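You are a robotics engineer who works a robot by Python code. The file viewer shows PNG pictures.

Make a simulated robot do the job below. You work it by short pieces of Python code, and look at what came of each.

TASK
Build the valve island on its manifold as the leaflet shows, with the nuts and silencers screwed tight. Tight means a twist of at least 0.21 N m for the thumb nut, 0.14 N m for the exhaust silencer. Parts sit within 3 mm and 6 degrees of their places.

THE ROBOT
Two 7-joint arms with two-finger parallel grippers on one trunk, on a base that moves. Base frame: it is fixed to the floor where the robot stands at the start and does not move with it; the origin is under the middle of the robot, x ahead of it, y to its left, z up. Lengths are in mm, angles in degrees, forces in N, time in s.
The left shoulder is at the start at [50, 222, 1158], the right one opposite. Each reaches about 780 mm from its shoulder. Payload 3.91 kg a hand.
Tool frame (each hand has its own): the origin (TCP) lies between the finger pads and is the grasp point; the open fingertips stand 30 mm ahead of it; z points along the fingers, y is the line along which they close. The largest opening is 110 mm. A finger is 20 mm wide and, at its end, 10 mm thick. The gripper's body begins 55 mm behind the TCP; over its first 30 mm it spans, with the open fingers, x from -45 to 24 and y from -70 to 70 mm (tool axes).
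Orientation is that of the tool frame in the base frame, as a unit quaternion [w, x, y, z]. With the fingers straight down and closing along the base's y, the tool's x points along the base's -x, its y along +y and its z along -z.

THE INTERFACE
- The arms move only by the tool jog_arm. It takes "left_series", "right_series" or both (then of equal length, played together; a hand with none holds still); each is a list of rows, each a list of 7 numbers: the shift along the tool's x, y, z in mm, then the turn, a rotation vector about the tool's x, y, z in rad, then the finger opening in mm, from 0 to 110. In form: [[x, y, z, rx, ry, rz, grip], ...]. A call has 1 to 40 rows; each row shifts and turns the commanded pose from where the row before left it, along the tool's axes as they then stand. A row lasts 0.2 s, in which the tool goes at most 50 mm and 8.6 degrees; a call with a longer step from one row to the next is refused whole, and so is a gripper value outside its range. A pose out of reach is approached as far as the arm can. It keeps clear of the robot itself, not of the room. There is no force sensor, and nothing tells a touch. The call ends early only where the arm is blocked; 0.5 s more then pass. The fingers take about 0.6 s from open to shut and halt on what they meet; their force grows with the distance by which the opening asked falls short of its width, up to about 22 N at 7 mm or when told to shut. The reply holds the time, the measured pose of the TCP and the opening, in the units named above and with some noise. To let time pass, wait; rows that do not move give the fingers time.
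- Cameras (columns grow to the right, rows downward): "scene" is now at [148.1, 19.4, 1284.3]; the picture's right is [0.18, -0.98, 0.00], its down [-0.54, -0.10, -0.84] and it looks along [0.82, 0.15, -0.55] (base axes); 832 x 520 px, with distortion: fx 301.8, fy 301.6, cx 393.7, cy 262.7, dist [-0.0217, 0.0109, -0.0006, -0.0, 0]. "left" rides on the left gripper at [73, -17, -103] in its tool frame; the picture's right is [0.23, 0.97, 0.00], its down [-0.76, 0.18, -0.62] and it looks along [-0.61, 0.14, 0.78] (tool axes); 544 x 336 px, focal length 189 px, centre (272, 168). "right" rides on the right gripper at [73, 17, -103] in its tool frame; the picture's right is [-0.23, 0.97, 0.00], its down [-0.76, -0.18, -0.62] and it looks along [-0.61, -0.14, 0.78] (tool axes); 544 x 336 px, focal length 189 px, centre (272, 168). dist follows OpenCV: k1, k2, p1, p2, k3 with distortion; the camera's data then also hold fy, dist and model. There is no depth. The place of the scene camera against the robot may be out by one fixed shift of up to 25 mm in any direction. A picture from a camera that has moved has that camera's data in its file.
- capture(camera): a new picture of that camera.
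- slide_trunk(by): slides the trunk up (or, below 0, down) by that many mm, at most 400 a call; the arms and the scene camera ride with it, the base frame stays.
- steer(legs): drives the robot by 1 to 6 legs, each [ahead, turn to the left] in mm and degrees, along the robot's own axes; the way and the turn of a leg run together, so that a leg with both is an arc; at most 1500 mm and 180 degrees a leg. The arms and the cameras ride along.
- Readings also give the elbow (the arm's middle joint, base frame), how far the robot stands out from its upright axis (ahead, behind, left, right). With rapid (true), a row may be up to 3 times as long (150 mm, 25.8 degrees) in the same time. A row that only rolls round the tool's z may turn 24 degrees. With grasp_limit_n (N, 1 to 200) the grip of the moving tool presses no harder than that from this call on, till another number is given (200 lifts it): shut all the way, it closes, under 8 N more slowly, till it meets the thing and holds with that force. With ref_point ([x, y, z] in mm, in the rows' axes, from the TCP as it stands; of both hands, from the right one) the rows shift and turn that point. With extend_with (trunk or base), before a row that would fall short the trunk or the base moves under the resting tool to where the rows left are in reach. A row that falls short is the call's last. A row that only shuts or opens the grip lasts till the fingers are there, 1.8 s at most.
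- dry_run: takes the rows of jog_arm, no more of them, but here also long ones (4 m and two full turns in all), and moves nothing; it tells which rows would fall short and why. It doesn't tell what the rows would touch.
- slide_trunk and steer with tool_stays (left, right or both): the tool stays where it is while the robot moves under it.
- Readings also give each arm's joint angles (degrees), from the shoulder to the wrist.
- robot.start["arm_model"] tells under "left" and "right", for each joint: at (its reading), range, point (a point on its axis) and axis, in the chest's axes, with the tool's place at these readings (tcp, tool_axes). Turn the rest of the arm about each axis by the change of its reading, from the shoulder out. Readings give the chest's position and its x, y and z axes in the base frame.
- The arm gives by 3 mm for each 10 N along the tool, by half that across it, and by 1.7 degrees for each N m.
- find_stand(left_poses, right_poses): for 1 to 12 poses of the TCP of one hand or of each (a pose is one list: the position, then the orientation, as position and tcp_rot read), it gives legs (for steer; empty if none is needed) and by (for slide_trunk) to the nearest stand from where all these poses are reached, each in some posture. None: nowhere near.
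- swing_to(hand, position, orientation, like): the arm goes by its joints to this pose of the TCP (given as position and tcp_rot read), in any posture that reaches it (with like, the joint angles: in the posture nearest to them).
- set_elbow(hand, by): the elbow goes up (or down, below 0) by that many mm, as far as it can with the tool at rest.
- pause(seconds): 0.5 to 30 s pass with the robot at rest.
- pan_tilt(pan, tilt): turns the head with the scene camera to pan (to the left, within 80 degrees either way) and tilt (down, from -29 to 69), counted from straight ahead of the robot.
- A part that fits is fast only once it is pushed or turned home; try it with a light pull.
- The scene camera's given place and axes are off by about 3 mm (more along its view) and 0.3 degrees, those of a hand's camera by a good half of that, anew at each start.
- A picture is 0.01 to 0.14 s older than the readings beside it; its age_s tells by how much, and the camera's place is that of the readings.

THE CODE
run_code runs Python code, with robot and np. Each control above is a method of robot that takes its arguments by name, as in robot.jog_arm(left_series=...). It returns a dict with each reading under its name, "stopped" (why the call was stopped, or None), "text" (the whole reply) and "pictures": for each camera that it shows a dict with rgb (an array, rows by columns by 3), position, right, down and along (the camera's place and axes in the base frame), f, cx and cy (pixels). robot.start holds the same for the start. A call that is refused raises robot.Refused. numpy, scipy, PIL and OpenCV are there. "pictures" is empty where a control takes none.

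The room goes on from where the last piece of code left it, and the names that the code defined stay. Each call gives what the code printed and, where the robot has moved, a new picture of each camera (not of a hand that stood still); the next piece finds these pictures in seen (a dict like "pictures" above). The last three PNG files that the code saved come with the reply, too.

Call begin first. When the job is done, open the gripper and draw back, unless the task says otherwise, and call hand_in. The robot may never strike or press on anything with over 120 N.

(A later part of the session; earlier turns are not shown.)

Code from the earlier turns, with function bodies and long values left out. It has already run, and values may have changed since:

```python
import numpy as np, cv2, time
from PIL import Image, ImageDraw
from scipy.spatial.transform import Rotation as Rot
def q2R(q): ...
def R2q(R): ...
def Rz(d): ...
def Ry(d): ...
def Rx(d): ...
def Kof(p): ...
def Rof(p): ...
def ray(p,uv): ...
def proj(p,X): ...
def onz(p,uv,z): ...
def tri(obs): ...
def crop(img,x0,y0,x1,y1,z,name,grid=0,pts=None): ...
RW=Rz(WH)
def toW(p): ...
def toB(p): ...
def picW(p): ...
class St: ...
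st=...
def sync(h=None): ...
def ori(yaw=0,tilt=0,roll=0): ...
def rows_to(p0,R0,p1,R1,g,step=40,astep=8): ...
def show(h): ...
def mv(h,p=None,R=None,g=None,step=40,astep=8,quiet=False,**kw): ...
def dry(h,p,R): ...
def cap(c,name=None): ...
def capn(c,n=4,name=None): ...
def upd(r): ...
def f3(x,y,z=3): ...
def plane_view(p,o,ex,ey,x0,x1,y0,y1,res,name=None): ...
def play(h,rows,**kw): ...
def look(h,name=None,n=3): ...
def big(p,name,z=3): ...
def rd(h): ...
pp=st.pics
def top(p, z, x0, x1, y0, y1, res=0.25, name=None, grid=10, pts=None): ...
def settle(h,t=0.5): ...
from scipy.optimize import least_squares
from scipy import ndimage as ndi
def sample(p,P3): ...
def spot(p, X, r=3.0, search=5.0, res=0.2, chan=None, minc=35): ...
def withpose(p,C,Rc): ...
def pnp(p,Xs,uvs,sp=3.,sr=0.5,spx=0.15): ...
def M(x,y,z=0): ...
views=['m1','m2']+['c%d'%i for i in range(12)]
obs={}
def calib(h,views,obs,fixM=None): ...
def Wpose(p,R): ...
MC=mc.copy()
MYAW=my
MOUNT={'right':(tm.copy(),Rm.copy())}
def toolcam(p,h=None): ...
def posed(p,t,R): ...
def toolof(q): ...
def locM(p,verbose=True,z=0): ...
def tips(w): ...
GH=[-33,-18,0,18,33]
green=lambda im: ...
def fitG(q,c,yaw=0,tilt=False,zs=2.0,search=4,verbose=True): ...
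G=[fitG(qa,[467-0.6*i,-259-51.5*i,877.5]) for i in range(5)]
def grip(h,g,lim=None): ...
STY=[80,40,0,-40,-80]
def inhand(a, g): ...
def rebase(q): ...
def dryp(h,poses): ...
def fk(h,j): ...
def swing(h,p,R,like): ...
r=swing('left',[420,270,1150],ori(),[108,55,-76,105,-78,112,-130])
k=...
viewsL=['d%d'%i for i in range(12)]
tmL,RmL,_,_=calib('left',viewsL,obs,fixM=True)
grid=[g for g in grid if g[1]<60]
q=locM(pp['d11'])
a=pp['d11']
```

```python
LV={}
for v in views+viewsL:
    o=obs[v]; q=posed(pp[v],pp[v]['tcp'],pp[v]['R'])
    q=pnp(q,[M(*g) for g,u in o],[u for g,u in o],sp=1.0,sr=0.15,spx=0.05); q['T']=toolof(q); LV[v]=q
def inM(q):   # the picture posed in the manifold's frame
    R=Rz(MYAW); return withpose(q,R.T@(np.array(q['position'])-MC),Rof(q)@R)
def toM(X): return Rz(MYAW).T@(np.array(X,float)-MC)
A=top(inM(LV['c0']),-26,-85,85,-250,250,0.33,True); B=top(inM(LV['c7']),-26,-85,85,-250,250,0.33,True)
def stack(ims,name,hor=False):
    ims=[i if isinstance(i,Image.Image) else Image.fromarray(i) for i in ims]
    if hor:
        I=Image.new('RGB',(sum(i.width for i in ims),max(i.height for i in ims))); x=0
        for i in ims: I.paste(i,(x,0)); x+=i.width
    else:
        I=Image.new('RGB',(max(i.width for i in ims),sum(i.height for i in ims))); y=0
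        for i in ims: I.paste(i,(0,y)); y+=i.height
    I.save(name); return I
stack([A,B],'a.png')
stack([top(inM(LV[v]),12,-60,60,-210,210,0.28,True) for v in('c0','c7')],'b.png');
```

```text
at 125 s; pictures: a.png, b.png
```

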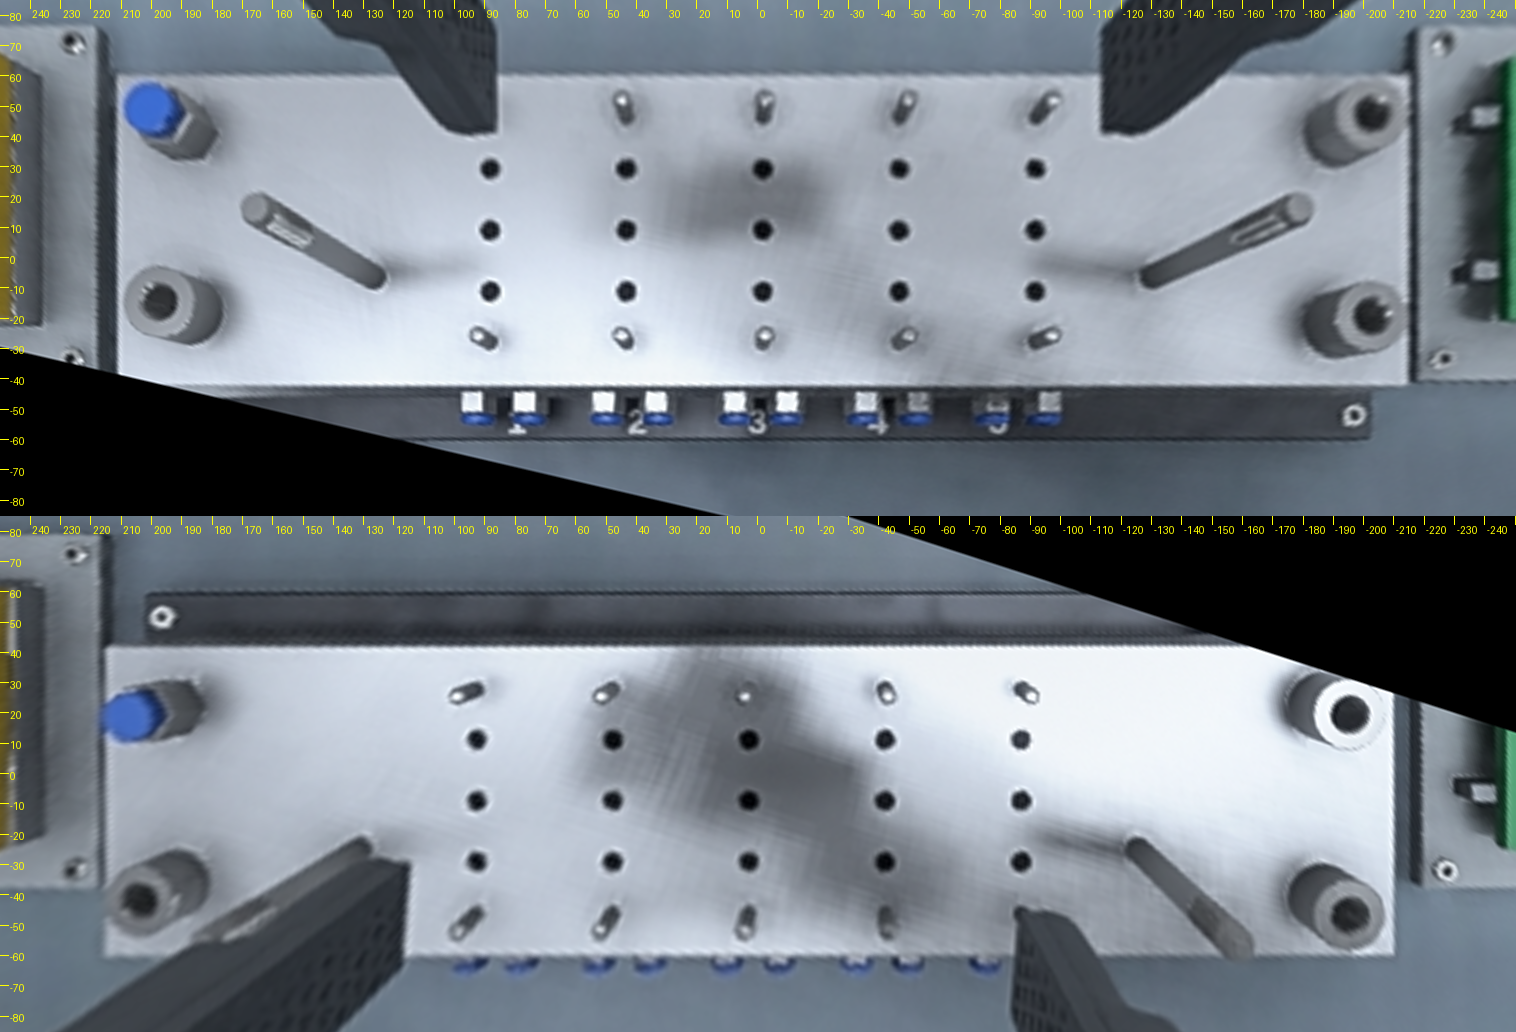

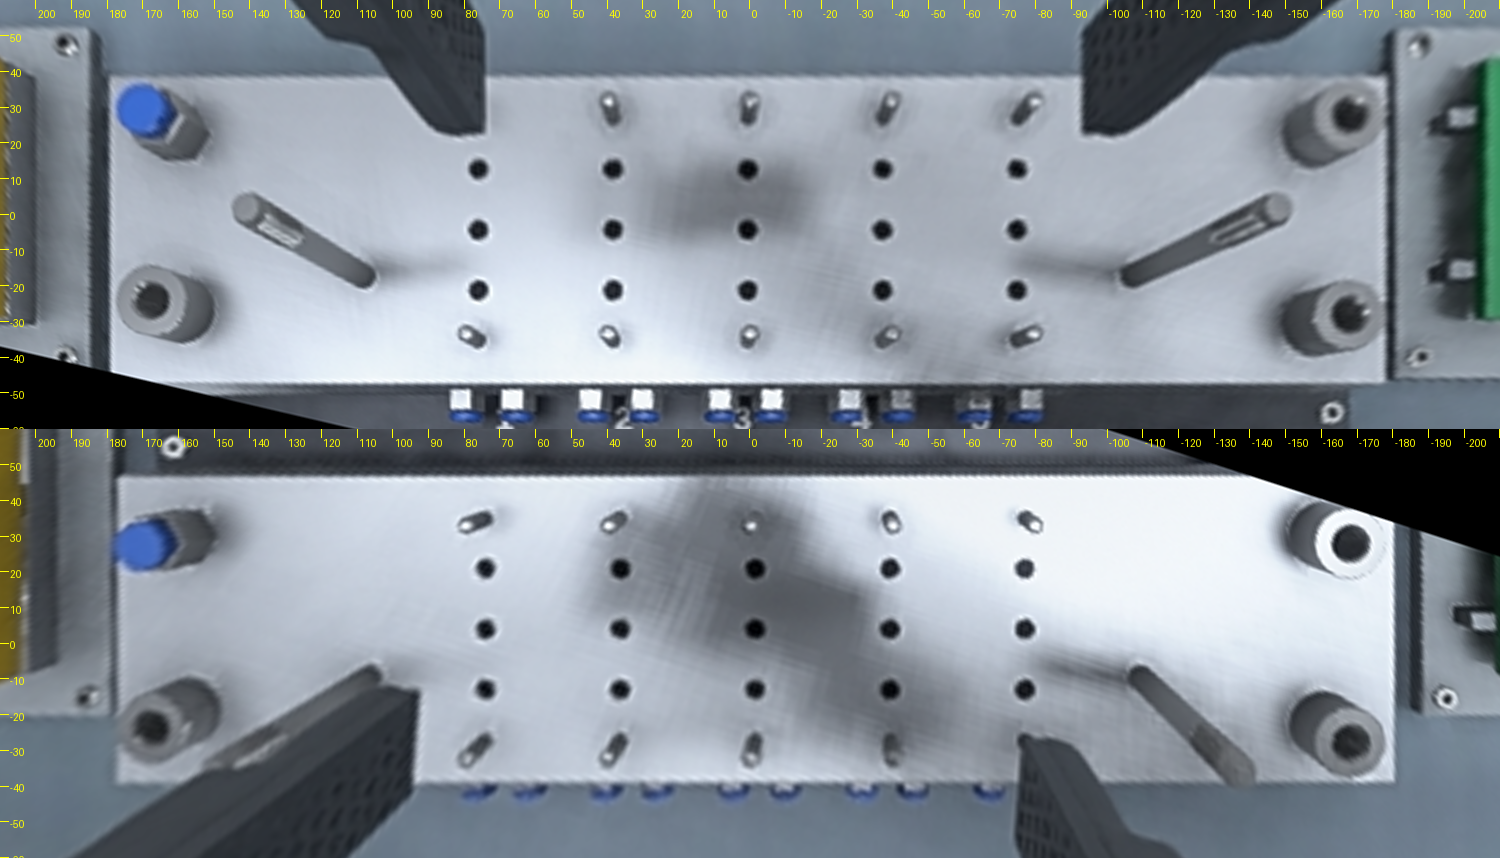

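```python
lib4=r'''
CH={'g':lambda im: im.mean(-1),
    'blue':lambda im: im[...,2]-im[...,0],
    'green':lambda im: im[...,1]-0.5*(im[...,0]+im[...,2]),
    'yellow':lambda im: 0.5*(im[...,0]+im[...,1])-im[...,2],
    'red':lambda im: im[...,0]-im[...,1],
    'sat':lambda im: im.max(-1)-im.min(-1)}
def chan(q,c):
    key=(id(q['rgb']),c)
    d=q.setdefault('_ch',{})
    if key not in d: d[key]=CH[c](q['rgb'].astype(np.float32))
    return d[key]
def box_pts(x,y,z): return np.array([(a,b,c) for a in x for b in y for c in z],float)
def gmask(p,extra=()):
    tc=toolcam(p); w=p['w']; m=np.zeros(p['rgb'].shape[:2],np.uint8)
    B=[box_pts((-45,25),(-78,78),(-84,-53))]
    for s in(-1,1):
        B+= [box_pts((-11,11),(s*(w/2-.5),s*(w/2+12)),(0,31)),box_pts((-13,13),(s*(w/2-.5),s*(w/2+18)),(-20,10)),box_pts((-15,15),(s*(w/2-.5),s*(w/2+25)),(-58,-20))]
    for b in list(B)+list(extra):
        uv=proj(tc,b); cv2.fillConvexPoly(m,cv2.convexHull(np.round(uv).astype(np.int32)),1)
    m[270:]=1
    return cv2.dilate(m,np.ones((7,7),np.uint8))>0
def prim_samples(pr,par,C):
    k=pr['k']
    if k=='lx':   # line along x: par = y,z ; brighter side s along y
        t=np.arange(pr['a'],pr['b']+1e-6,pr.get('d',4.)); X=np.c_[t,np.full_like(t,par[0]),np.full_like(t,par[1])]
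        return X,np.tile([1.,0,0],(len(t),1)),np.tile([0,pr['s']*1.,0],(len(t),1))
    if k=='ly':
        t=np.arange(pr['a'],pr['b']+1e-6,pr.get('d',4.)); X=np.c_[np.full_like(t,par[0]),t,np.full_like(t,par[1])]
        return X,np.tile([0,1.,0],(len(t),1)),np.tile([pr['s']*1.,0,0],(len(t),1))
    if k=='circ': # par = x,y,z,r ; s=+1 brighter outside
        th=np.radians(np.linspace(pr.get('a',0),pr.get('b',360),pr.get('n',12),endpoint=False)); U=np.c_[np.cos(th),np.sin(th),0*th]
        return np.array(par[:3])+par[3]*U,np.c_[-U[:,1],U[:,0],0*th],U*pr['s']
    if k=='cyl':  # par = x,y,r
        z=np.arange(pr['a'],pr['b']+1e-6,pr.get('d',3.)); v=np.array([C[0]-par[0],C[1]-par[1]]); L=np.linalg.norm(v); a0=np.arctan2(v[1],v[0]); da=np.arccos(min(par[2]/L,1))
        X=[];D=[]
        for s in(-1,1):
            u=np.array([np.cos(a0+s*da),np.sin(a0+s*da),0])
            X.append(np.c_[np.full_like(z,par[0]),np.full_like(z,par[1]),z]+par[2]*u); D.append(np.tile(u*pr['s'],(len(z),1)))
        X=np.vstack(X); return X,np.tile([0,0,1.],(len(X),1)),np.vstack(D)
def edge_meas(q,X,T,D,ch,win,mask=None,minc=6,ta=0.8):
    uv=np.atleast_2d(proj(q,X)); t=np.atleast_2d(proj(q,X+0.2*T))-uv; t/=np.linalg.norm(t,axis=1)[:,None]+1e-9
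    n=np.c_[-t[:,1],t[:,0]]; n*=np.sign(((np.atleast_2d(proj(q,X+0.2*D))-uv)*n).sum(1))[:,None]
    H,Wd=q['rgb'].shape[:2]; m=win+3
    ok=((X-q['position'])@q['along']>20)&(uv[:,0]>m)&(uv[:,1]>m)&(uv[:,0]<Wd-1-m)&(uv[:,1]<H-1-m)
    if mask is not None:
        iu=np.clip(np.round(uv).astype(int),0,[Wd-1,H-1]); ok&=~mask[iu[:,1],iu[:,0]]
    s=np.arange(-win-2,win+2+1e-6,0.2); im=chan(q,ch); prof=0
    for k in(-ta,0,ta):
        P=uv[:,None,:]+s[None,:,None]*n[:,None,:]+k*t[:,None,:]
        P=np.clip(P,-5,900).astype(np.float32)
        prof=prof+cv2.remap(im,P[...,0],P[...,1],cv2.INTER_CUBIC)/3
    g=ndi.gaussian_filter1d(prof,2.5,axis=1,order=1)/0.2
    gi=g[:,10:-10]; i=gi.argmax(1); r=np.arange(len(i)); pk=gi[r,i]
    ok&=(i>0)&(i<gi.shape[1]-1)&(pk>minc)
    a=g[r,i+9];c=g[r,i+11]; off=s[i+10]+0.2*0.5*(a-c)/(a-2*pk+c-1e-9)
    return ok,uv+off[:,None]*n,n,pk
def fit_prim(pr,Q,wins=(3,2,1.2),verbose=True):
    par=np.array(pr['p'],float); p0=par.copy(); sg=np.array(pr.get('sg',[3.]*len(par)),float)
    for win in wins:
        ms=[]
        for q in Q:
            if 'vis' in pr and not pr['vis'](q['position']): continue
            X,T,D=prim_samples(pr,par,q['position']); ok,uv,n,pk=edge_meas(q,X,T,D,pr.get('ch','g'),win,q.get('mask'),pr.get('minc',6))
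            if ok.sum()>=2: ms.append((q,ok,uv,n))
        if not ms: print(pr.get('name'),'not seen'); return par
        def f(x): return np.concatenate([((np.atleast_2d(proj(q,prim_samples(pr,x,q['position'])[0]))-uv)*n).sum(1)[ok]/0.15 for q,ok,uv,n in ms]+[(x-p0)/sg])
        s=least_squares(f,par,loss='cauchy'); par=s.x
    r=s.fun[:-len(par)]*0.15
    if verbose: print(pr.get('name'),par,'n',len(r),'views',len(ms),'mad %.3f'%(1.48*np.median(abs(r))))
    pr['p']=par; pr['mad']=1.48*np.median(abs(r)); return par
def track(q,prims,mask=None,wins=(3,1.8,1.1),sp=1.5,sr=0.25,spots=None,draw=None):
    R0=Rot.from_matrix(Rof(q)).as_matrix();C0=np.array(q['position'],float); x=np.zeros(6); q.setdefault('_ch',{})
    piv=C0+125*R0[2]
    def mk(x):
        Dr=Rot.from_rotvec(np.radians(x[3:])).as_matrix(); return withpose(q,piv+x[:3]+Dr@(C0-piv),R0@Dr.T)
    for win in wins:
        qq=mk(x); XX=[];UV=[];N=[];Wt=[];nm=[]
        for pr in prims:
            if 'vis' in pr and not pr['vis'](qq['position']): continue
            X,T,D=prim_samples(pr,pr['p'],qq['position']); ok,uv,n,pk=edge_meas(qq,X,T,D,pr.get('ch','g'),win,mask,pr.get('minc',6))
            if ok.sum()<2: continue
            XX.append(X[ok]);UV.append(uv[ok]);N.append(n[ok]); nm+=[pr.get('name')]*ok.sum()
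            Wt.append(np.full(ok.sum(),min(1,12/ok.sum())*min(1,(0.12/max(pr.get('mad',0.12),0.06))**2)))
        if spots:
            for X,uv in spots:
                XX.append(np.array([X,X]));UV.append(np.array([uv,uv]));N.append(np.eye(2));Wt.append(np.array([8.,8.])); nm+=['spot']*2
        XX=np.vstack(XX);UV=np.vstack(UV);N=np.vstack(N);Wt=np.concatenate(Wt)
        res=lambda x:((proj(mk(x),XX)-UV)*N).sum(1)
        for it in range(6):
            r=res(x); J=np.stack([(res(x+1e-3*e)-r)/1e-3 for e in np.eye(6)],1)
            c=max(0.2,win/3/(1+it)); w=Wt/(1+(r/c)**2)/0.2**2; Pm=np.diag([1/sp**2]*3+[1/sr**2]*3)
            A=J.T@(w[:,None]*J)+Pm; x=x-np.linalg.solve(A,J.T@(w*r)+Pm@x)
    r=res(x); out=mk(x); out['dx']=x; out['n']=len(r); out['rms']=1.48*np.median(abs(r)); out['sd']=np.sqrt(np.diag(np.linalg.inv(A))); out['res']=(np.array(nm),r,UV)
    return out
'''
open('lib4.py','w').write(lib4); exec(lib4)
QM=[]
for v,q in LV.items():
    m=inM(q); m['mask']=gmask(pp[v]); m['_ch']={}; m['name']=v; QM.append(m)
PR=[dict(name='front',k='ly',p=[-45.3,0],a=-184,b=184,s=1,d=5,sg=[1,.01]),
    dict(name='back',k='ly',p=[45.3,0],a=-150,b=150,s=-1,d=5,sg=[1,.01]),
    dict(name='endL',k='lx',p=[189,0],a=-42,b=42,s=-1,sg=[1,.01]),
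    dict(name='endR',k='lx',p=[-189,0],a=-42,b=42,s=1,sg=[1,.01]),
    dict(name='baseF',k='ly',p=[-59.5,-26],a=-198,b=198,s=-1,d=5,vis=lambda C:C[0]<-30),
    dict(name='baseB',k='ly',p=[59.5,-26],a=-198,b=198,s=1,d=5,vis=lambda C:C[0]>30),
    dict(name='cap',k='circ',p=[28,167.5,13,7],s=-1,ch='blue',n=16),
    dict(name='gaugeH',k='circ',p=[-24,167,12,5],s=1,n=14),
    dict(name='exF',k='circ',p=[-28,-167,12,5],s=1,n=14),
    dict(name='exB',k='circ',p=[28,-167,12,5],s=1,n=14),
    dict(name='studL',k='cyl',p=[-13,112,3.5],a=4,b=24,s=1),
    dict(name='studR',k='cyl',p=[-13,-112,3.5],a=4,b=24,s=1),
    dict(name='bossG',k='cyl',p=[-24,167,10.5],a=2,b=10,d=2,s=1),
    dict(name='bossF',k='cyl',p=[-28,-167,10],a=2,b=10,d=2,s=1),
    dict(name='bossB',k='cyl',p=[28,-167,10],a=2,b=10,d=2,s=1),
    ]
for sx in(-1,1):
    for sy in(-1,1): PR.append(dict(name='scr%d%d'%(sx,sy),k='circ',p=[52*sx,196.5*sy,-25.5,3.8],s=-1,n=10,vis=(lambda C,sx=sx:C[0]*sx>30)))
for pr in PR: fit_prim(pr,QM)
```

```text
front [-45.77  -0.35] n 1301 views 26 mad 0.204
back [45.66 -0.14] n 1241 views 26 mad 0.140
endL [188.95   0.74] n 247 views 15 mad 0.199
endR [-189.93   -0.5 ] n 270 views 16 mad 0.171
baseF [-60.24 -32.36] n 820 views 16 mad 0.143
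baseB [ 60.33 -29.86] n 307 views 6 mad 0.201
cap [ 27.8  167.92  15.06   6.75] n 195 views 13 mad 0.408
gaugeH [-24.05 167.88  11.41   4.63] n 148 views 12 mad 0.338
exF [ -27.82 -167.94   11.65    4.93] n 153 views 12 mad 0.256
exB [  28.01 -168.03   11.65    4.83] n 182 views 14 mad 0.311
studL [-14.06 113.96   3.62] n 228 views 19 mad 0.119
studR [ -13.95 -113.98    3.58] n 230 views 18 mad 0.097
bossG [-24.03 168.01   9.96] n 109 views 12 mad 0.235
bossF [ -27.88 -168.05    9.92] n 110 views 13 mad 0.246
bossB [  28.07 -167.95    9.95] n 125 views 14 mad 0.210
scr-1-1 [ -51.84 -197.1   -26.44    3.56] n 70 views 7 mad 0.217
scr-11 [-52.16 197.23 -26.16   3.73] n 75 views 8 mad 0.290
scr1-1 [  52.14 -196.25  -24.97    3.74] n 30 views 3 mad 0.170
scr11 [ 51.95 195.83 -25.08   3.72] n 20 views 2 mad 0.252
at 125 s; pictures: none, as the robot has not moved
```

```python
def fromM(q):
    R=Rz(MYAW); return withpose(q,R@np.array(q['position'])+MC,Rof(q)@R.T)
def locE(p,extra=(),prims=None,init=None,verbose=True,use_spots=True,sp=1.5,sr=0.25,wins=(3,1.8,1.1)):
    t0,R0=init if init is not None else ((p['tcp']+p['cmd'][0])/2,p['R'])
    m=inM(posed(p,t0,R0)); m['_ch']={}; mask=gmask(p,extra); sp_=None
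    if use_spots and grid:
        sp_=[]
        for g in grid:
            u=spot(m,[*g,0])
            if u is not None and not mask[int(u[1]),int(u[0])]: sp_.append((np.array([*g,0.]),u))
    m=track(m,prims or PR,mask,spots=sp_,sp=sp,sr=sr,wins=wins); q=fromM(m); q['T']=toolof(q); q['M']=m
    if verbose: print('locE n',m['n'],'mad %.2f'%m['rms'],'sd',m['sd'][:3],'true',q['T'][0],'-cmd',q['T'][0]-p['cmd'][0],np.degrees(Rot.from_matrix(q['T'][1]@p['cmd'][1].T).as_rotvec()))
    return q
for v in LV:
    q=locE(pp[v],verbose=False,use_spots=False); t,R=q['T']; t1,R1=LV[v]['T']
    tip=lambda t,R: t+R@[0,0,70]
    print(v,q['n'],'%.2f'%q['rms'],tip(t,R)-tip(t1,R1),np.degrees(Rot.from_matrix(R@R1.T).as_rotvec()))
```

```text
m1 254 0.09 [ 0.17 -0.16 -0.06] [0.11 0.02 0.05]
m2 342 0.08 [ 0.08 -0.01  0.01] [-0.01  0.04  0.01]
c0 337 0.13 [ 0.03  0.   -0.02] [0.03 0.13 0.01]
c1 240 0.10 [ 0.06 -0.    0.12] [-0.05  0.07  0.  ]
c2 118 0.07 [-0.07  0.03 -0.33] [ 0.01 -0.2   0.02]
c3 148 0.09 [-0.05  0.09  0.44] [-0.03 -0.04 -0.01]
c4 97 0.08 [0.13 0.35 0.08] [ 0.14  0.16 -0.  ]
c5 125 0.07 [-0.   -0.49 -0.17] [ 0.01 -0.   -0.08]
c6 265 0.11 [ 0.15 -0.35  0.16] [ 0.15  0.11 -0.06]
c7 288 0.11 [0.16 0.09 0.26] [ 0.05 -0.02 -0.04]
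c8 89 0.12 [ 0.14 -1.13  0.14] [ 0.06  0.12 -0.02]
c9 235 0.10 [0.04 0.14 0.16] [0.02 0.15 0.01]
c10 295 0.16 [ 0.    0.12 -0.01] [-0.03  0.01  0.  ]
c11 325 0.09 [0.01 0.05 0.  ] [-0.02  0.04 -0.02]
d0 330 0.15 [ 0.06 -0.   -0.03] [-0.03  0.06 -0.04]
d1 171 0.15 [-0.03  0.22 -0.19] [-0.15  0.01 -0.06]
d2 119 0.10 [ 0.16 -0.1  -0.89] [ 0.01 -0.08 -0.01]
d3 84 0.13 [-0.01 -0.71 -0.74] [-0.1   0.01  0.09]
d4 131 0.14 [-0.2  -0.02  0.06] [-0.06 -0.17 -0.  ]
d5 323 0.17 [-0.06  0.02 -0.17] [ 0.05 -0.06 -0.  ]
d6 252 0.18 [-0.12 -0.05  0.07] [ 0.05 -0.08 -0.05]
d7 87 0.13 [-0.14 -0.01 -0.68] [-0.15 -0.06  0.06]
d8 303 0.15 [-0.03  0.02  0.08] [-0.04  0.04 -0.01]
d9 255 0.15 [ 0.12  0.05 -0.56] [-0.26  0.02 -0.05]
d10 349 0.18 [ 0.11 -0.08 -0.  ] [ 0.02  0.19 -0.03]
d11 281 0.17 [ 0.07  0.21 -0.46] [-0.19 -0.02 -0.05]
at 125 s; pictures: none, as the robot has not moved
```

```python
mv('left',[450,330,1040],ori(),step=35,quiet=True)
GBOX=[box_pts((-44,44),(-14,14),(23,29))]
def pickG(i):
    h='right'; g=G[i].copy()
    mv(h,[g[0],g[1],1000],ori(g[3]),g=38,step=35,quiet=True)
    mv(h,[g[0],g[1],918],ori(g[3]),step=20,quiet=True); settle(h); a=look(h,'tmp')
    g=fitG(posed(a,*a['cmd']),g[:3],g[3])
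    assert abs(g[2]-876.5)<2.5
    mv(h,[g[0],g[1],g[2]+24.3],ori(g[3]),step=8,quiet=True); settle(h)
    a=look(h,'tmp'); g1=fitG(posed(a,*a['cmd']),g[:3],g[3])
    grip(h,0,15); settle(h); assert 22<st.w[h]<26
    a=look(h,'tmp'); g2=fitG(posed(a,*a['cmd']),g[:3],g[3])
    o1=inhand(a,g1)[0]; o2=inhand(a,g2)[0]; print('in hand',o1,o2,'dyaw',g2[3]-g[3])
    mv(h,st.cmd[h][0]+[0,0,20],step=8,quiet=True)
    mv(h,st.cmd[h][0]*[1,1,0]+[0,0,1000],step=25,quiet=True)
    return o2,g2[3]-g[3]
def hoverG(k,off,dyaw):
    global grid
    h='right'; T=M(0,STY[k]); Rt=ori(MYAW-dyaw); grid=[g for g in grid if g[1]<STY[k]-5]
    mv(h,[T[0],T[1],1000],Rt,step=35,quiet=True)
    mv(h,T+[0,0,22]-Rt@off,Rt,step=20,quiet=True); settle(h)
    a=look(h,'tmp'); q=locE(a,GBOX); rebase(q)
    mv(h,T+[0,0,14]-Rt@off,Rt,step=4,quiet=True); settle(h)
    a=look(h,'tmp'); q=locE(a,GBOX); t,R=q['T']; rebase(q)
    print('pins',[t+R@(off+[-s,0,0])-M(s,STY[k]) for s in(-33,33)])
    return crop(a,215,70,315,195,7,None,20,proj(q,[t+R@(off+[s,0,0]) for s in GH]))
def seatG(k,off,dyaw):
    h='right'; T=M(0,STY[k]); Rt=ori(MYAW-dyaw); ims=[]
    for dz in(10,31.3-off[2]):
        mv(h,T+[0,0,dz]-Rt@off,Rt,step=2,quiet=True); settle(h)
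        a=look(h,'tmp'); q=locE(a,GBOX); t,R=q['T']
        ims.append(crop(a,215,70,315,195,6,None,20,proj(q,[t+R@(off+[s,0,0]) for s in GH])))
        if t[2]-st.cmd[h][0][2]>1.2: stack(ims,'b.png',True); raise RuntimeError('blocked')
    return ims
def leaveG(k):
    h='right'; grip(h,30); settle(h)
    mv(h,st.cmd[h][0]+[0,0,30],step=10,quiet=True); settle(h)
    a=look(h,'tmp'); q=locE(a)
    im=top(inM(q),3,-55,55,STY[k]-40,STY[k]+40,0.15,True,pts=[(s,STY[k]) for s in GH])
    mv(h,st.cmd[h][0]*[1,1,0]+[0,0,1000],step=25,quiet=True)
    return im
off,dyaw=pickG(1)
hoverG(1,off,dyaw).save('a.png')
```

```text
tmp cam-meas [  70.59   16.82 -102.3 ] cam-cmd [  71.04   16.66 -102.7 ]
gasket [-33, -18, 0, 18, 33] [ 467.17 -311.66  877.52   -0.99   -0.  ] rms 0.065
tmp cam-meas [  71.78   16.65 -103.61] cam-cmd [  70.36   15.77 -103.08]
gasket [-33, -18, 0, 18, 33] [ 466.98 -310.63  877.6    -1.03   -0.  ] rms 0.123
 grip right 0 -> 24.3
tmp cam-meas [  72.46   16.34 -104.31] cam-cmd [  70.81   16.   -103.88]
gasket [-33, -18, 0, 18, 33] [ 466.59 -311.22  877.87   -1.14   -0.  ] rms 0.173
in hand [ 0.21  1.03 24.23] [ 0.59  0.43 23.96] dyaw -0.143616273460061
tmp cam-meas [  69.32   16.64 -104.  ] cam-cmd [  72.29   17.01 -102.2 ]
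locE n 345 mad 0.20 sd [0.05 0.04 0.04] true [450.03  31.82 940.94] -cmd [-0.39 -0.01 -0.96] [-0.12 -0.05  0.19]
tmp cam-meas [  70.75   17.07 -104.  ] cam-cmd [  72.46   17.48 -103.4 ]
locE n 342 mad 0.21 sd [0.05 0.04 0.04] true [450.01  31.83 934.16] -cmd [-0.42  0.    0.26] [-0.11 -0.03  0.21]
pins [array([-0.41, -0.25, 14.25]), array([-0.4 ,  0.15, 14.28])]
at 140 s; pictures: scene, right, left, a.png
```

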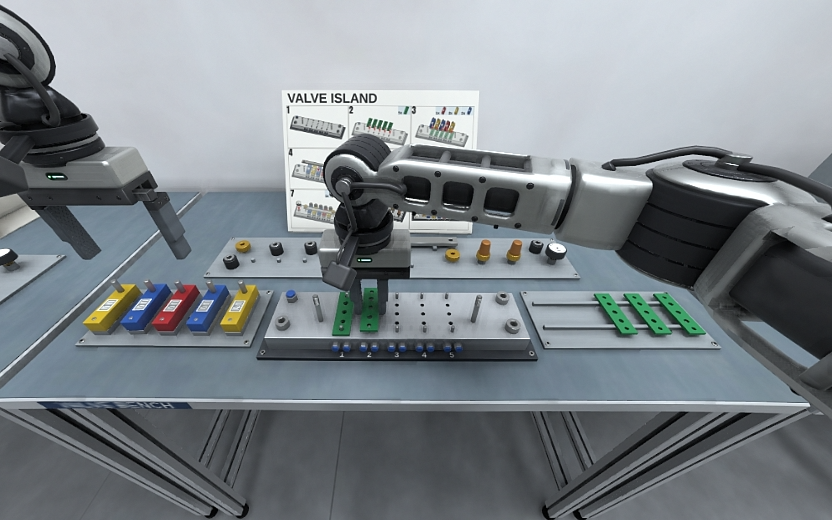

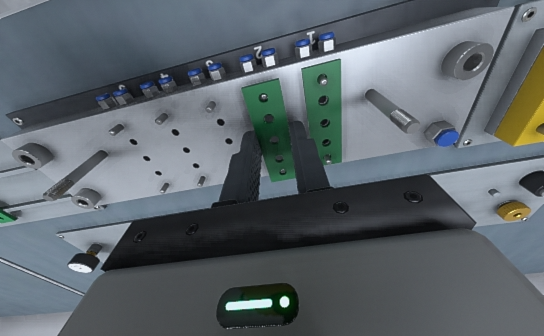

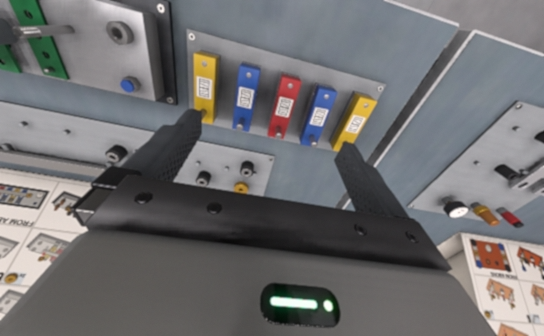

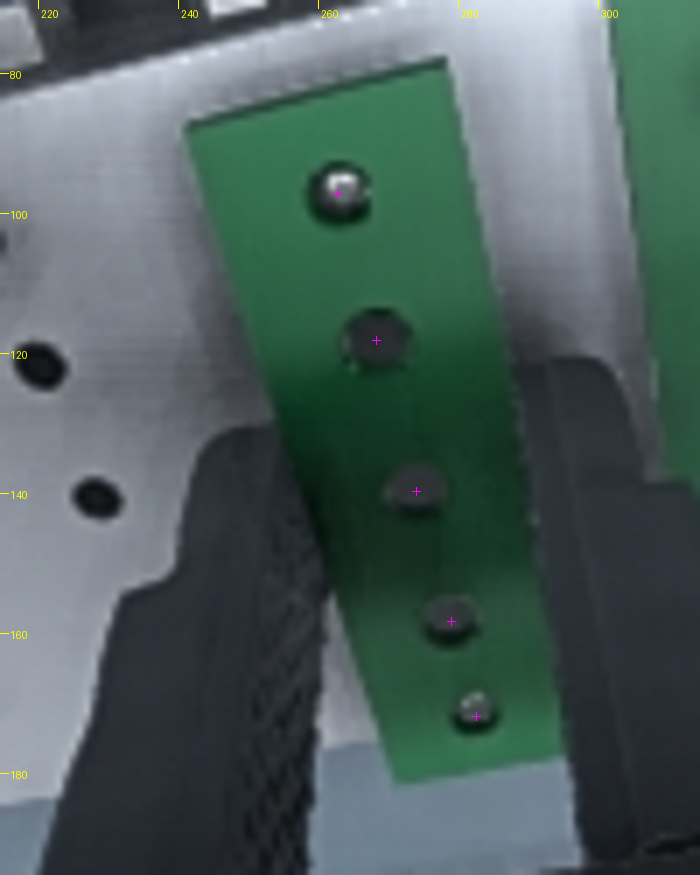

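```python
off=np.array([0.3,0.3,24.4])
ims=seatG(1,off,dyaw); stack(ims,'b.png',True)
leaveG(1).save('c.png')
```

```text
tmp cam-meas [  71.05   17.01 -102.81] cam-cmd [  71.23   18.42 -103.36]
locE n 335 mad 0.21 sd [0.04 0.04 0.04] true [450.24  32.27 930.54] -cmd [0.1  0.31 0.19] [-0.13 -0.03 -0.26]
tmp cam-meas [  72.22   19.41 -102.47] cam-cmd [  72.06   19.82 -102.96]
locE n 323 mad 0.22 sd [0.04 0.04 0.03] true [450.46  32.1  927.84] -cmd [0.33 0.13 0.6 ] [-0.14  0.12 -0.23]
 grip right 30 -> 30.0
tmp cam-meas [  72.85   18.09 -104.01] cam-cmd [  72.66   16.76 -103.86]
locE n 350 mad 0.16 sd [0.08 0.05 0.04] true [450.32  32.04 957.27] -cmd [0.18 0.08 0.02] [ 0.34  0.11 -0.22]
at 146 s; pictures: scene, right, b.png, c.png
```

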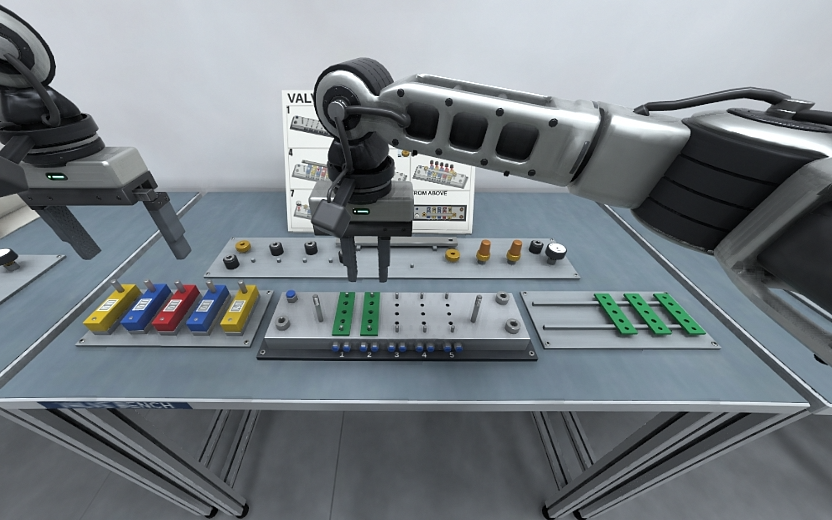

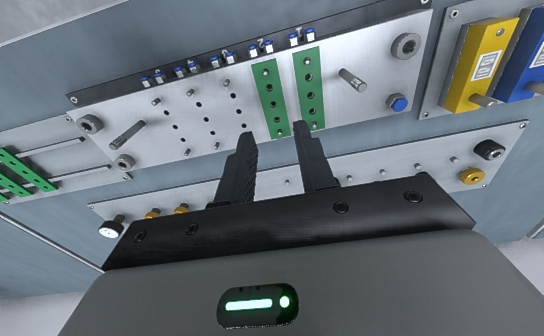

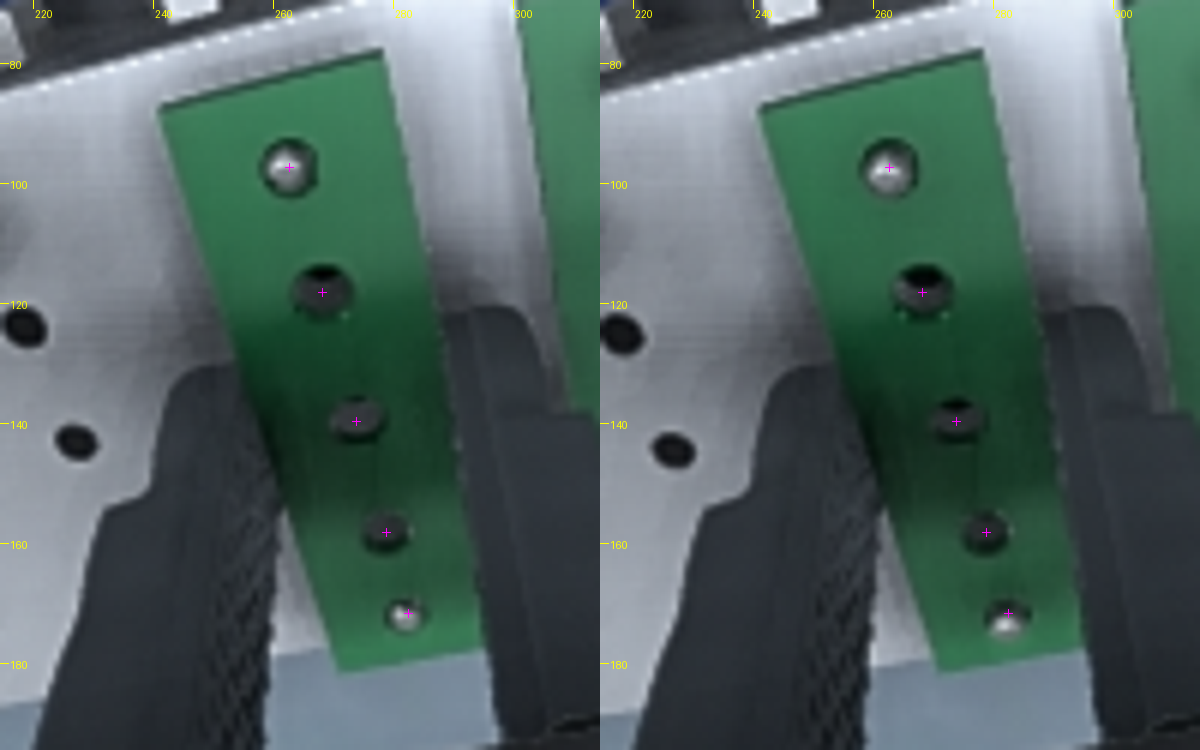

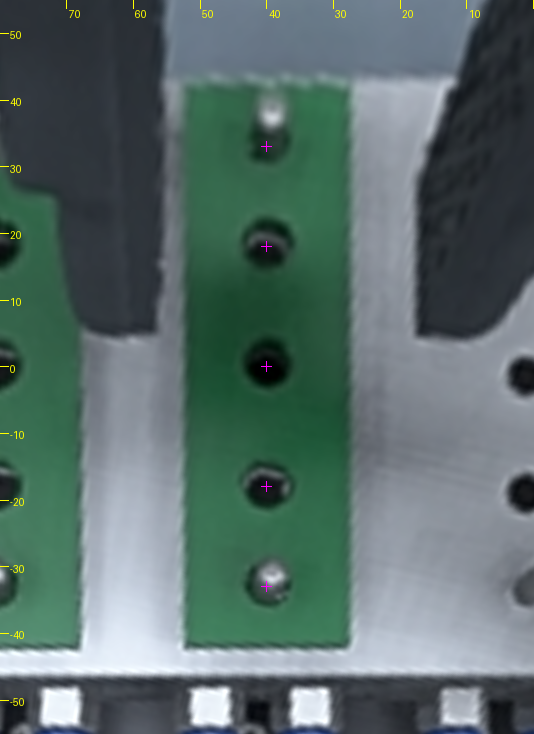

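```python
def norm_off(o,z=24.4):   # slide along the camera's ray to the known height
    c=MOUNT['right'][0]; zz=0.5*(o[2]+z); return c+(o-c)*(zz-c[2])/(o[2]-c[2])
off,dyaw=pickG(2); off=norm_off(off); print(off)
hoverG(2,off,dyaw).save('a.png')
```

```text
tmp cam-meas [  72.99   18.11 -103.47] cam-cmd [  73.59   18.24 -102.  ]
gasket [-33, -18, 0, 18, 33] [ 469.05 -364.42  878.16   -0.28    0.  ] rms 0.086
tmp cam-meas [  71.92   15.57 -103.85] cam-cmd [  73.31   16.65 -102.54]
gasket [-33, -18, 0, 18, 33] [ 469.26 -363.91  878.69   -0.25    0.  ] rms 0.110
 grip right 0 -> 24.5
tmp cam-meas [  71.92   15.57 -103.85] cam-cmd [  73.34   16.56 -102.54]
gasket [-33, -18, 18, 33] [ 469.32 -364.1   878.6    -0.38   -0.  ] rms 0.148
in hand [-0.21  0.51 23.77] [-0.27  0.32 23.86] dyaw -0.10031228122601932
[-0.43  0.29 24.13]
tmp cam-meas [  70.22   17.47 -102.64] cam-cmd [  72.05   18.15 -103.23]
locE n 294 mad 0.18 sd [0.06 0.05 0.04] true [448.39  -7.67 942.69] -cmd [-0.63  0.35  0.62] [ 0.06  0.08 -0.15]
tmp cam-meas [  73.19   15.84 -104.95] cam-cmd [  71.35   18.05 -104.63]
locE n 277 mad 0.19 sd [0.05 0.05 0.05] true [449.63  -7.42 934.57] -cmd [0.61 0.6  0.5 ] [ 0.08  0.1  -0.13]
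pins [array([ 0.57,  0.65, 14.55]), array([ 0.57,  0.62, 14.44])]
at 162 s; pictures: scene, right, a.png
```

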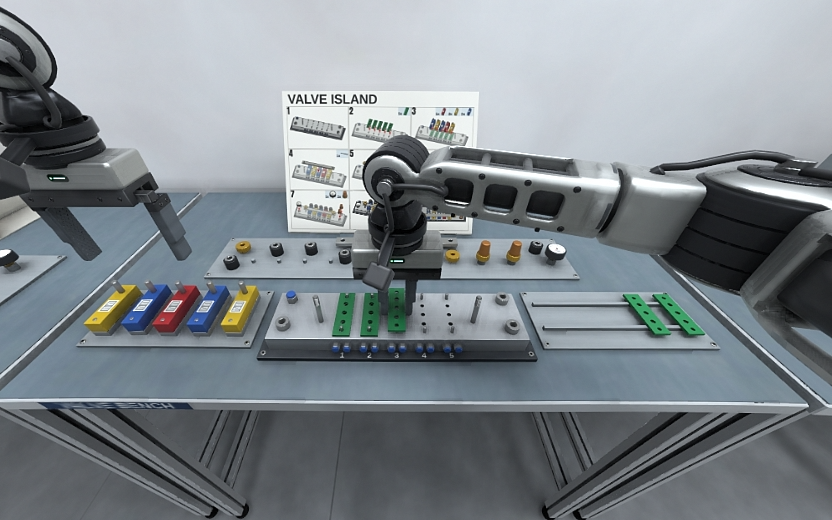

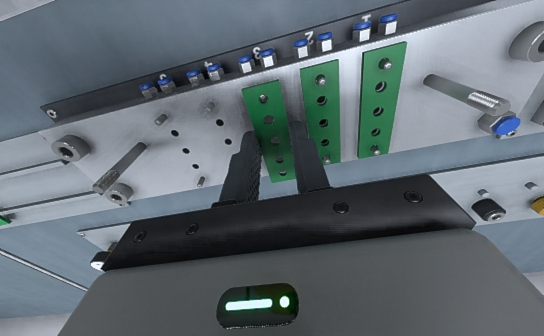

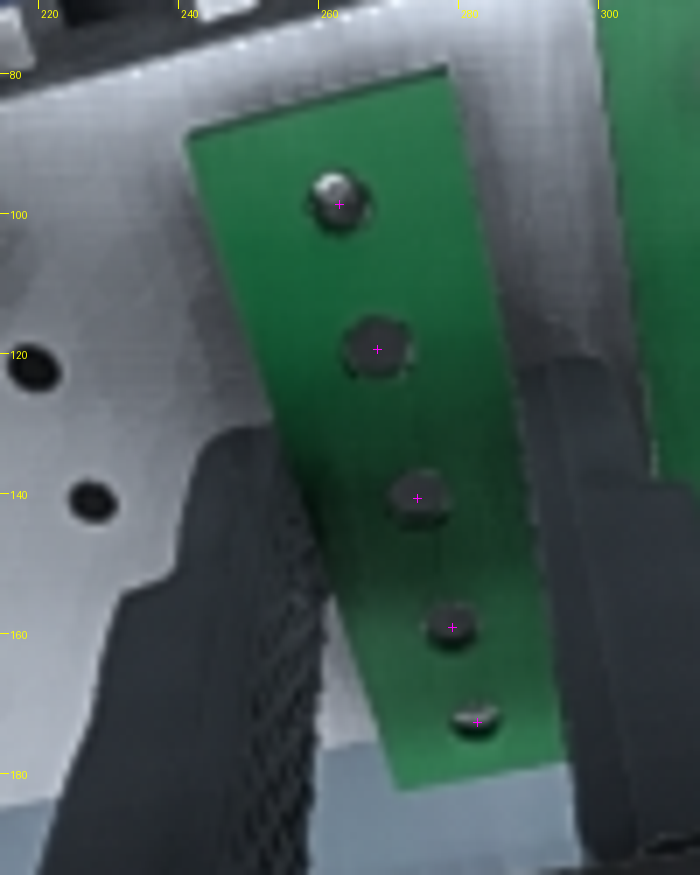

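```python
def qlook(h,n=2):
    p=capn(h,n); p['cmd']=(st.cmd[h][0].copy(),st.cmd[h][1].copy()); p['h']=h; return p
def servo(h,X,Rt,off,extra=(),tol=0.3,rtol=0.35,ztol=1.0,n=6,gain=0.85,prims=None,verbose=True):
    # bring the tool point off to X, with the tool at Rt, by the camera
    for i in range(n+1):
        a=qlook(h); q=locE(a,extra,prims=prims,verbose=False); t,R=q['T']
        e=t+R@off-X; er=np.degrees(Rot.from_matrix(R@Rt.T).as_rotvec())
        if verbose: print('  servo',i,'e',e,'er',er,'n',q['n'],'mad %.2f'%q['rms'])
        assert np.linalg.norm(e)<6
        if (np.hypot(*e[:2])<tol and abs(e[2])<ztol and abs(er).max()<rtol) or i==n: break
        c,Rc=st.cmd[h]; Rn=Rot.from_rotvec(np.radians(-gain*er*(abs(er)>rtol*0.6))).as_matrix()@Rc
        mv(h,c+Rc@off-gain*e-Rn@off,Rn,quiet=True); settle(h)
    # the commanded pose now counts as the aim
    c,Rc=st.cmd[h]; st.cmd[h]=(t.copy(),R.copy())
    return a,q,e
T=M(0,STY[2]); Rt=ori(MYAW-dyaw)
mv('right',T+[0,0,14]-Rt@off,Rt,quiet=True); settle('right')
a,q,e=servo('right',T+[0,0,14],Rt,off,GBOX); t,R=q['T']
crop(a,215,70,315,195,7,'a.png',20,proj(q,[t+R@(off+[s,0,0]) for s in GH]))
```

```text
servo 0 e [ 0.32 -0.22 -0.57] er [ 0.1   0.13 -0.11] n 269 mad 0.18
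  servo 1 e [ 0.31 -0.24 -0.57] er [ 0.09  0.13 -0.12] n 268 mad 0.18
  servo 2 e [ 0.38 -0.31  0.49] er [ 0.06  0.07 -0.16] n 269 mad 0.17
  servo 3 e [ 0.32 -0.26  0.41] er [ 0.07  0.07 -0.15] n 266 mad 0.16
  servo 4 e [-0.39 -0.15 -0.54] er [ 0.06  0.07 -0.16] n 267 mad 0.16
  servo 5 e [-0.44 -0.03 -0.46] er [ 0.07  0.08 -0.14] n 268 mad 0.17
  servo 6 e [-0.33  0.61  0.37] er [ 0.08  0.09 -0.14] n 274 mad 0.19
at 168 s; pictures: scene, a.png
```

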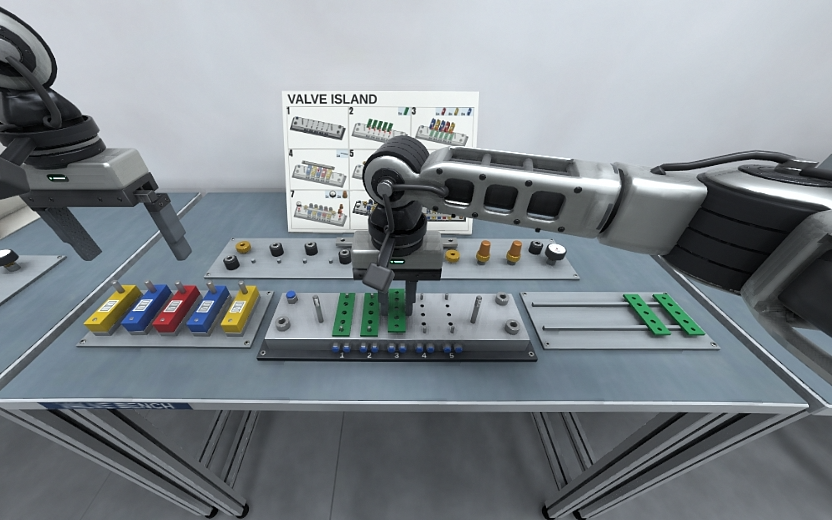

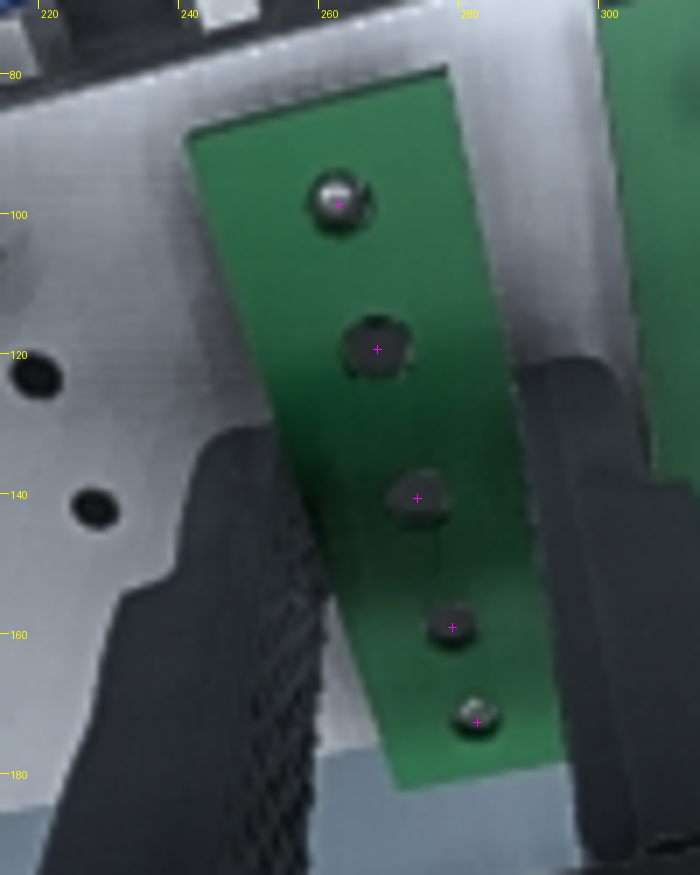

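```python
st.cmd['right']=(st.cmd['right'][0]-0.5*e,st.cmd['right'][1])
ims=seatG(2,off,dyaw); stack(ims,'b.png',True);
```

```text
tmp cam-meas [  70.48   18.12 -102.87] cam-cmd [  71.68   18.35 -103.03]
locE n 262 mad 0.16 sd [0.04 0.05 0.05] true [448.86  -7.63 930.46] -cmd [-0.15  0.39  0.39] [ 0.05 -0.28  0.15]
tmp cam-meas [  71.44   16.32 -102.78] cam-cmd [  72.21   17.99 -102.66]
locE n 255 mad 0.15 sd [0.04 0.05 0.05] true [448.88  -7.67 927.24] -cmd [-0.14  0.34 -0.  ] [ 0.06 -0.28  0.16]
at 171 s; pictures: scene, right, b.png
```

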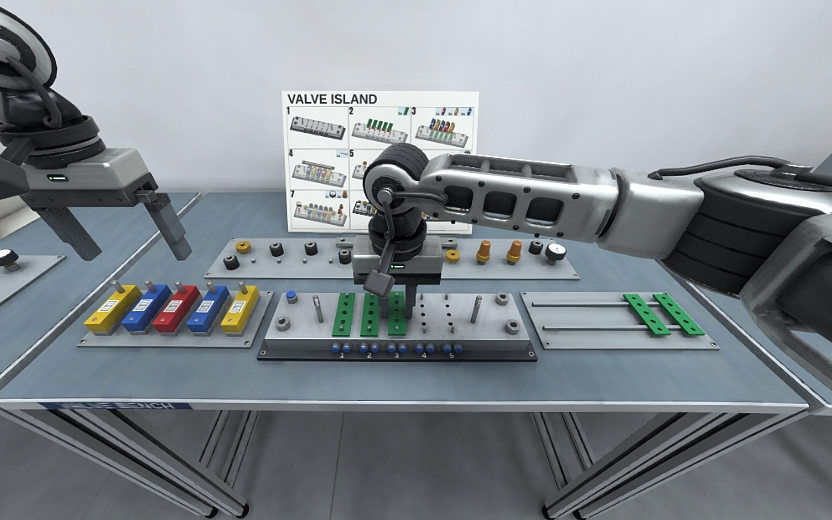

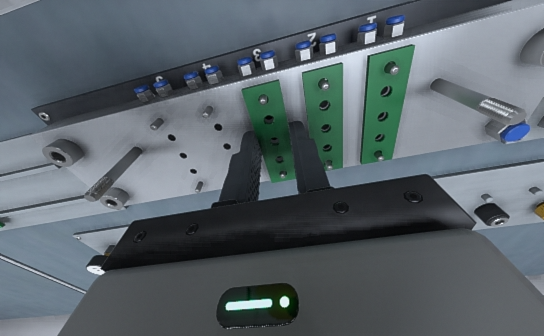

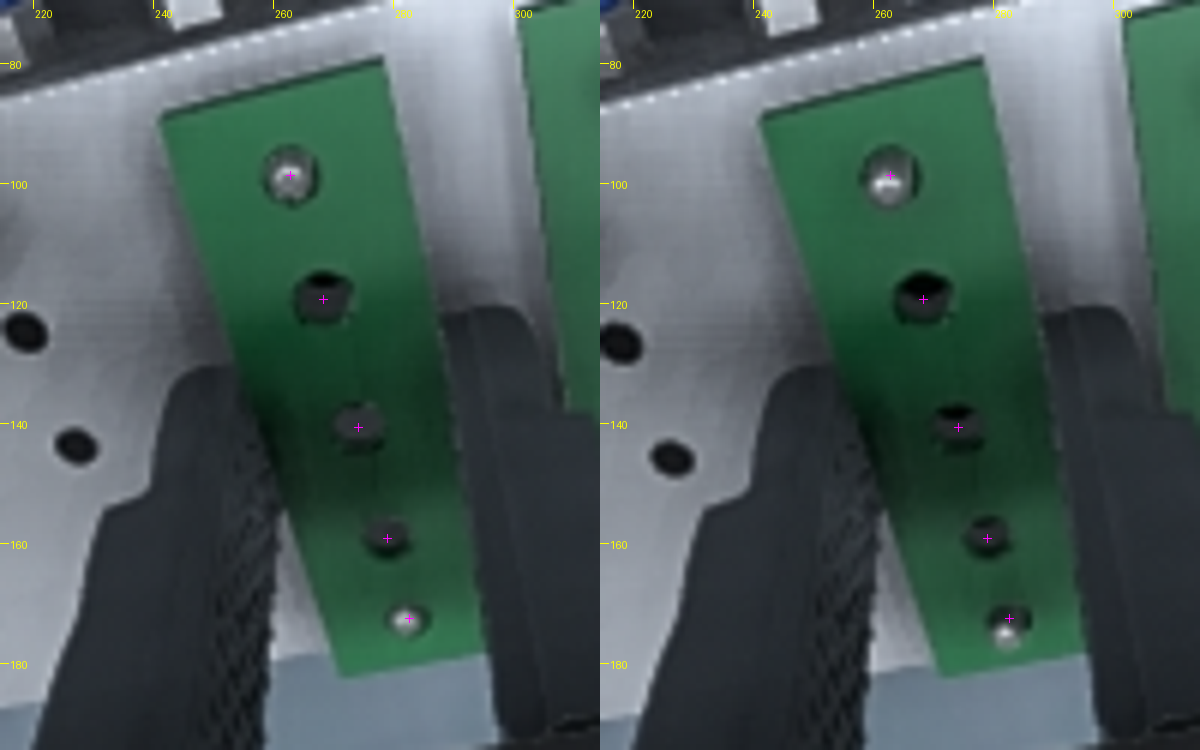

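```python
leaveG(2).save('c.png')
def rebase(q,gain=0.6):
    h=q['h']; c,Rc=st.cmd[h]; t,R=q['T']
    st.cmd[h]=(c+gain*(t-c), Rot.from_rotvec(gain*Rot.from_matrix(R@Rc.T).as_rotvec()).as_matrix()@Rc)
def hoverG(k,off,dyaw):
    global grid
    h='right'; T=M(0,STY[k]); Rt=ori(MYAW-dyaw); grid=[g for g in grid if g[1]<STY[k]-5]
    mv(h,[T[0],T[1],1000],Rt,step=35,quiet=True)
    for dz,gain in((26,.8),(20,.5),(14.5,.4)):
        mv(h,T+[0,0,dz]-Rt@off,Rt,step=20 if dz>25 else 3,quiet=True); settle(h)
        a=qlook(h); q=locE(a,GBOX); rebase(q,gain)
    t,R=q['T']; print('pins',[t+R@(off+[-s,0,0])-M(s,STY[k]) for s in(-33,33)])
    return crop(a,215,70,315,195,7,None,20,proj(q,[t+R@(off+[s,0,0]) for s in GH]))
off,dyaw=pickG(3); off=norm_off(off); print(off)
hoverG(3,off,dyaw).save('a.png')
ims=seatG(3,off,dyaw); stack(ims,'b.png',True);
```

```text
grip right 30 -> 30.5
tmp cam-meas [  71.49   16.85 -102.28] cam-cmd [  72.4    17.   -101.66]
locE n 313 mad 0.16 sd [0.07 0.06 0.05] true [448.8   -7.94 957.6 ] -cmd [-0.21  0.07  0.36] [ 0.04 -0.25  0.15]
tmp cam-meas [  72.13   18.3  -103.07] cam-cmd [  71.27   17.18 -102.5 ]
gasket [-33, -18, 0, 18, 33] [ 465.94 -416.17  876.58   -0.87    0.  ] rms 0.063
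tmp cam-meas [  73.02   17.19 -103.19] cam-cmd [  71.34   18.08 -103.22]
gasket [-33, -18, 0, 18, 33] [ 465.78 -416.9   876.29   -0.53   -0.  ] rms 0.126
 grip right 0 -> 24.1
tmp cam-meas [  73.02   17.19 -103.19] cam-cmd [  71.36   17.99 -103.22]
gasket [-33, -18, 0, 18, 33] [ 465.85 -415.82  876.44   -1.36   -0.  ] rms 0.202
in hand [ 0.14 -0.74 24.59] [ 0.09  0.34 24.44] dyaw -0.4898333184369692
[ 0.1   0.35 24.42]
locE n 236 mad 0.15 sd [0.07 0.07 0.08] true [449.6  -47.22 947.26] -cmd [0.45 0.85 0.9 ] [-0.28 -0.31  0.13]
locE n 232 mad 0.15 sd [0.06 0.06 0.07] true [449.03 -47.6  940.45] -cmd [-0.13  0.48  0.09] [0.28 0.22 0.14]
locE n 230 mad 0.14 sd [0.05 0.07 0.07] true [449.02 -48.48 934.73] -cmd [-0.13 -0.4  -0.14] [0.28 0.19 0.15]
pins [array([-0.21, -0.65, 14.48]), array([-0.21,  0.09, 14.25])]
tmp cam-meas [  71.65   17.77 -104.58] cam-cmd [  72.2    17.22 -102.93]
locE n 228 mad 0.16 sd [0.05 0.07 0.07] true [448.76 -48.29 930.13] -cmd [-0.39 -0.21 -0.23] [ 0.03 -0.08  0.11]
tmp cam-meas [  72.18   17.41 -103.58] cam-cmd [  72.15   18.05 -103.36]
locE n 221 mad 0.18 sd [0.05 0.07 0.07] true [448.76 -48.29 927.  ] -cmd [-0.39 -0.21 -0.24] [ 0.02 -0.08  0.12]
at 193 s; pictures: scene, right, c.png, a.png, b.png
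```

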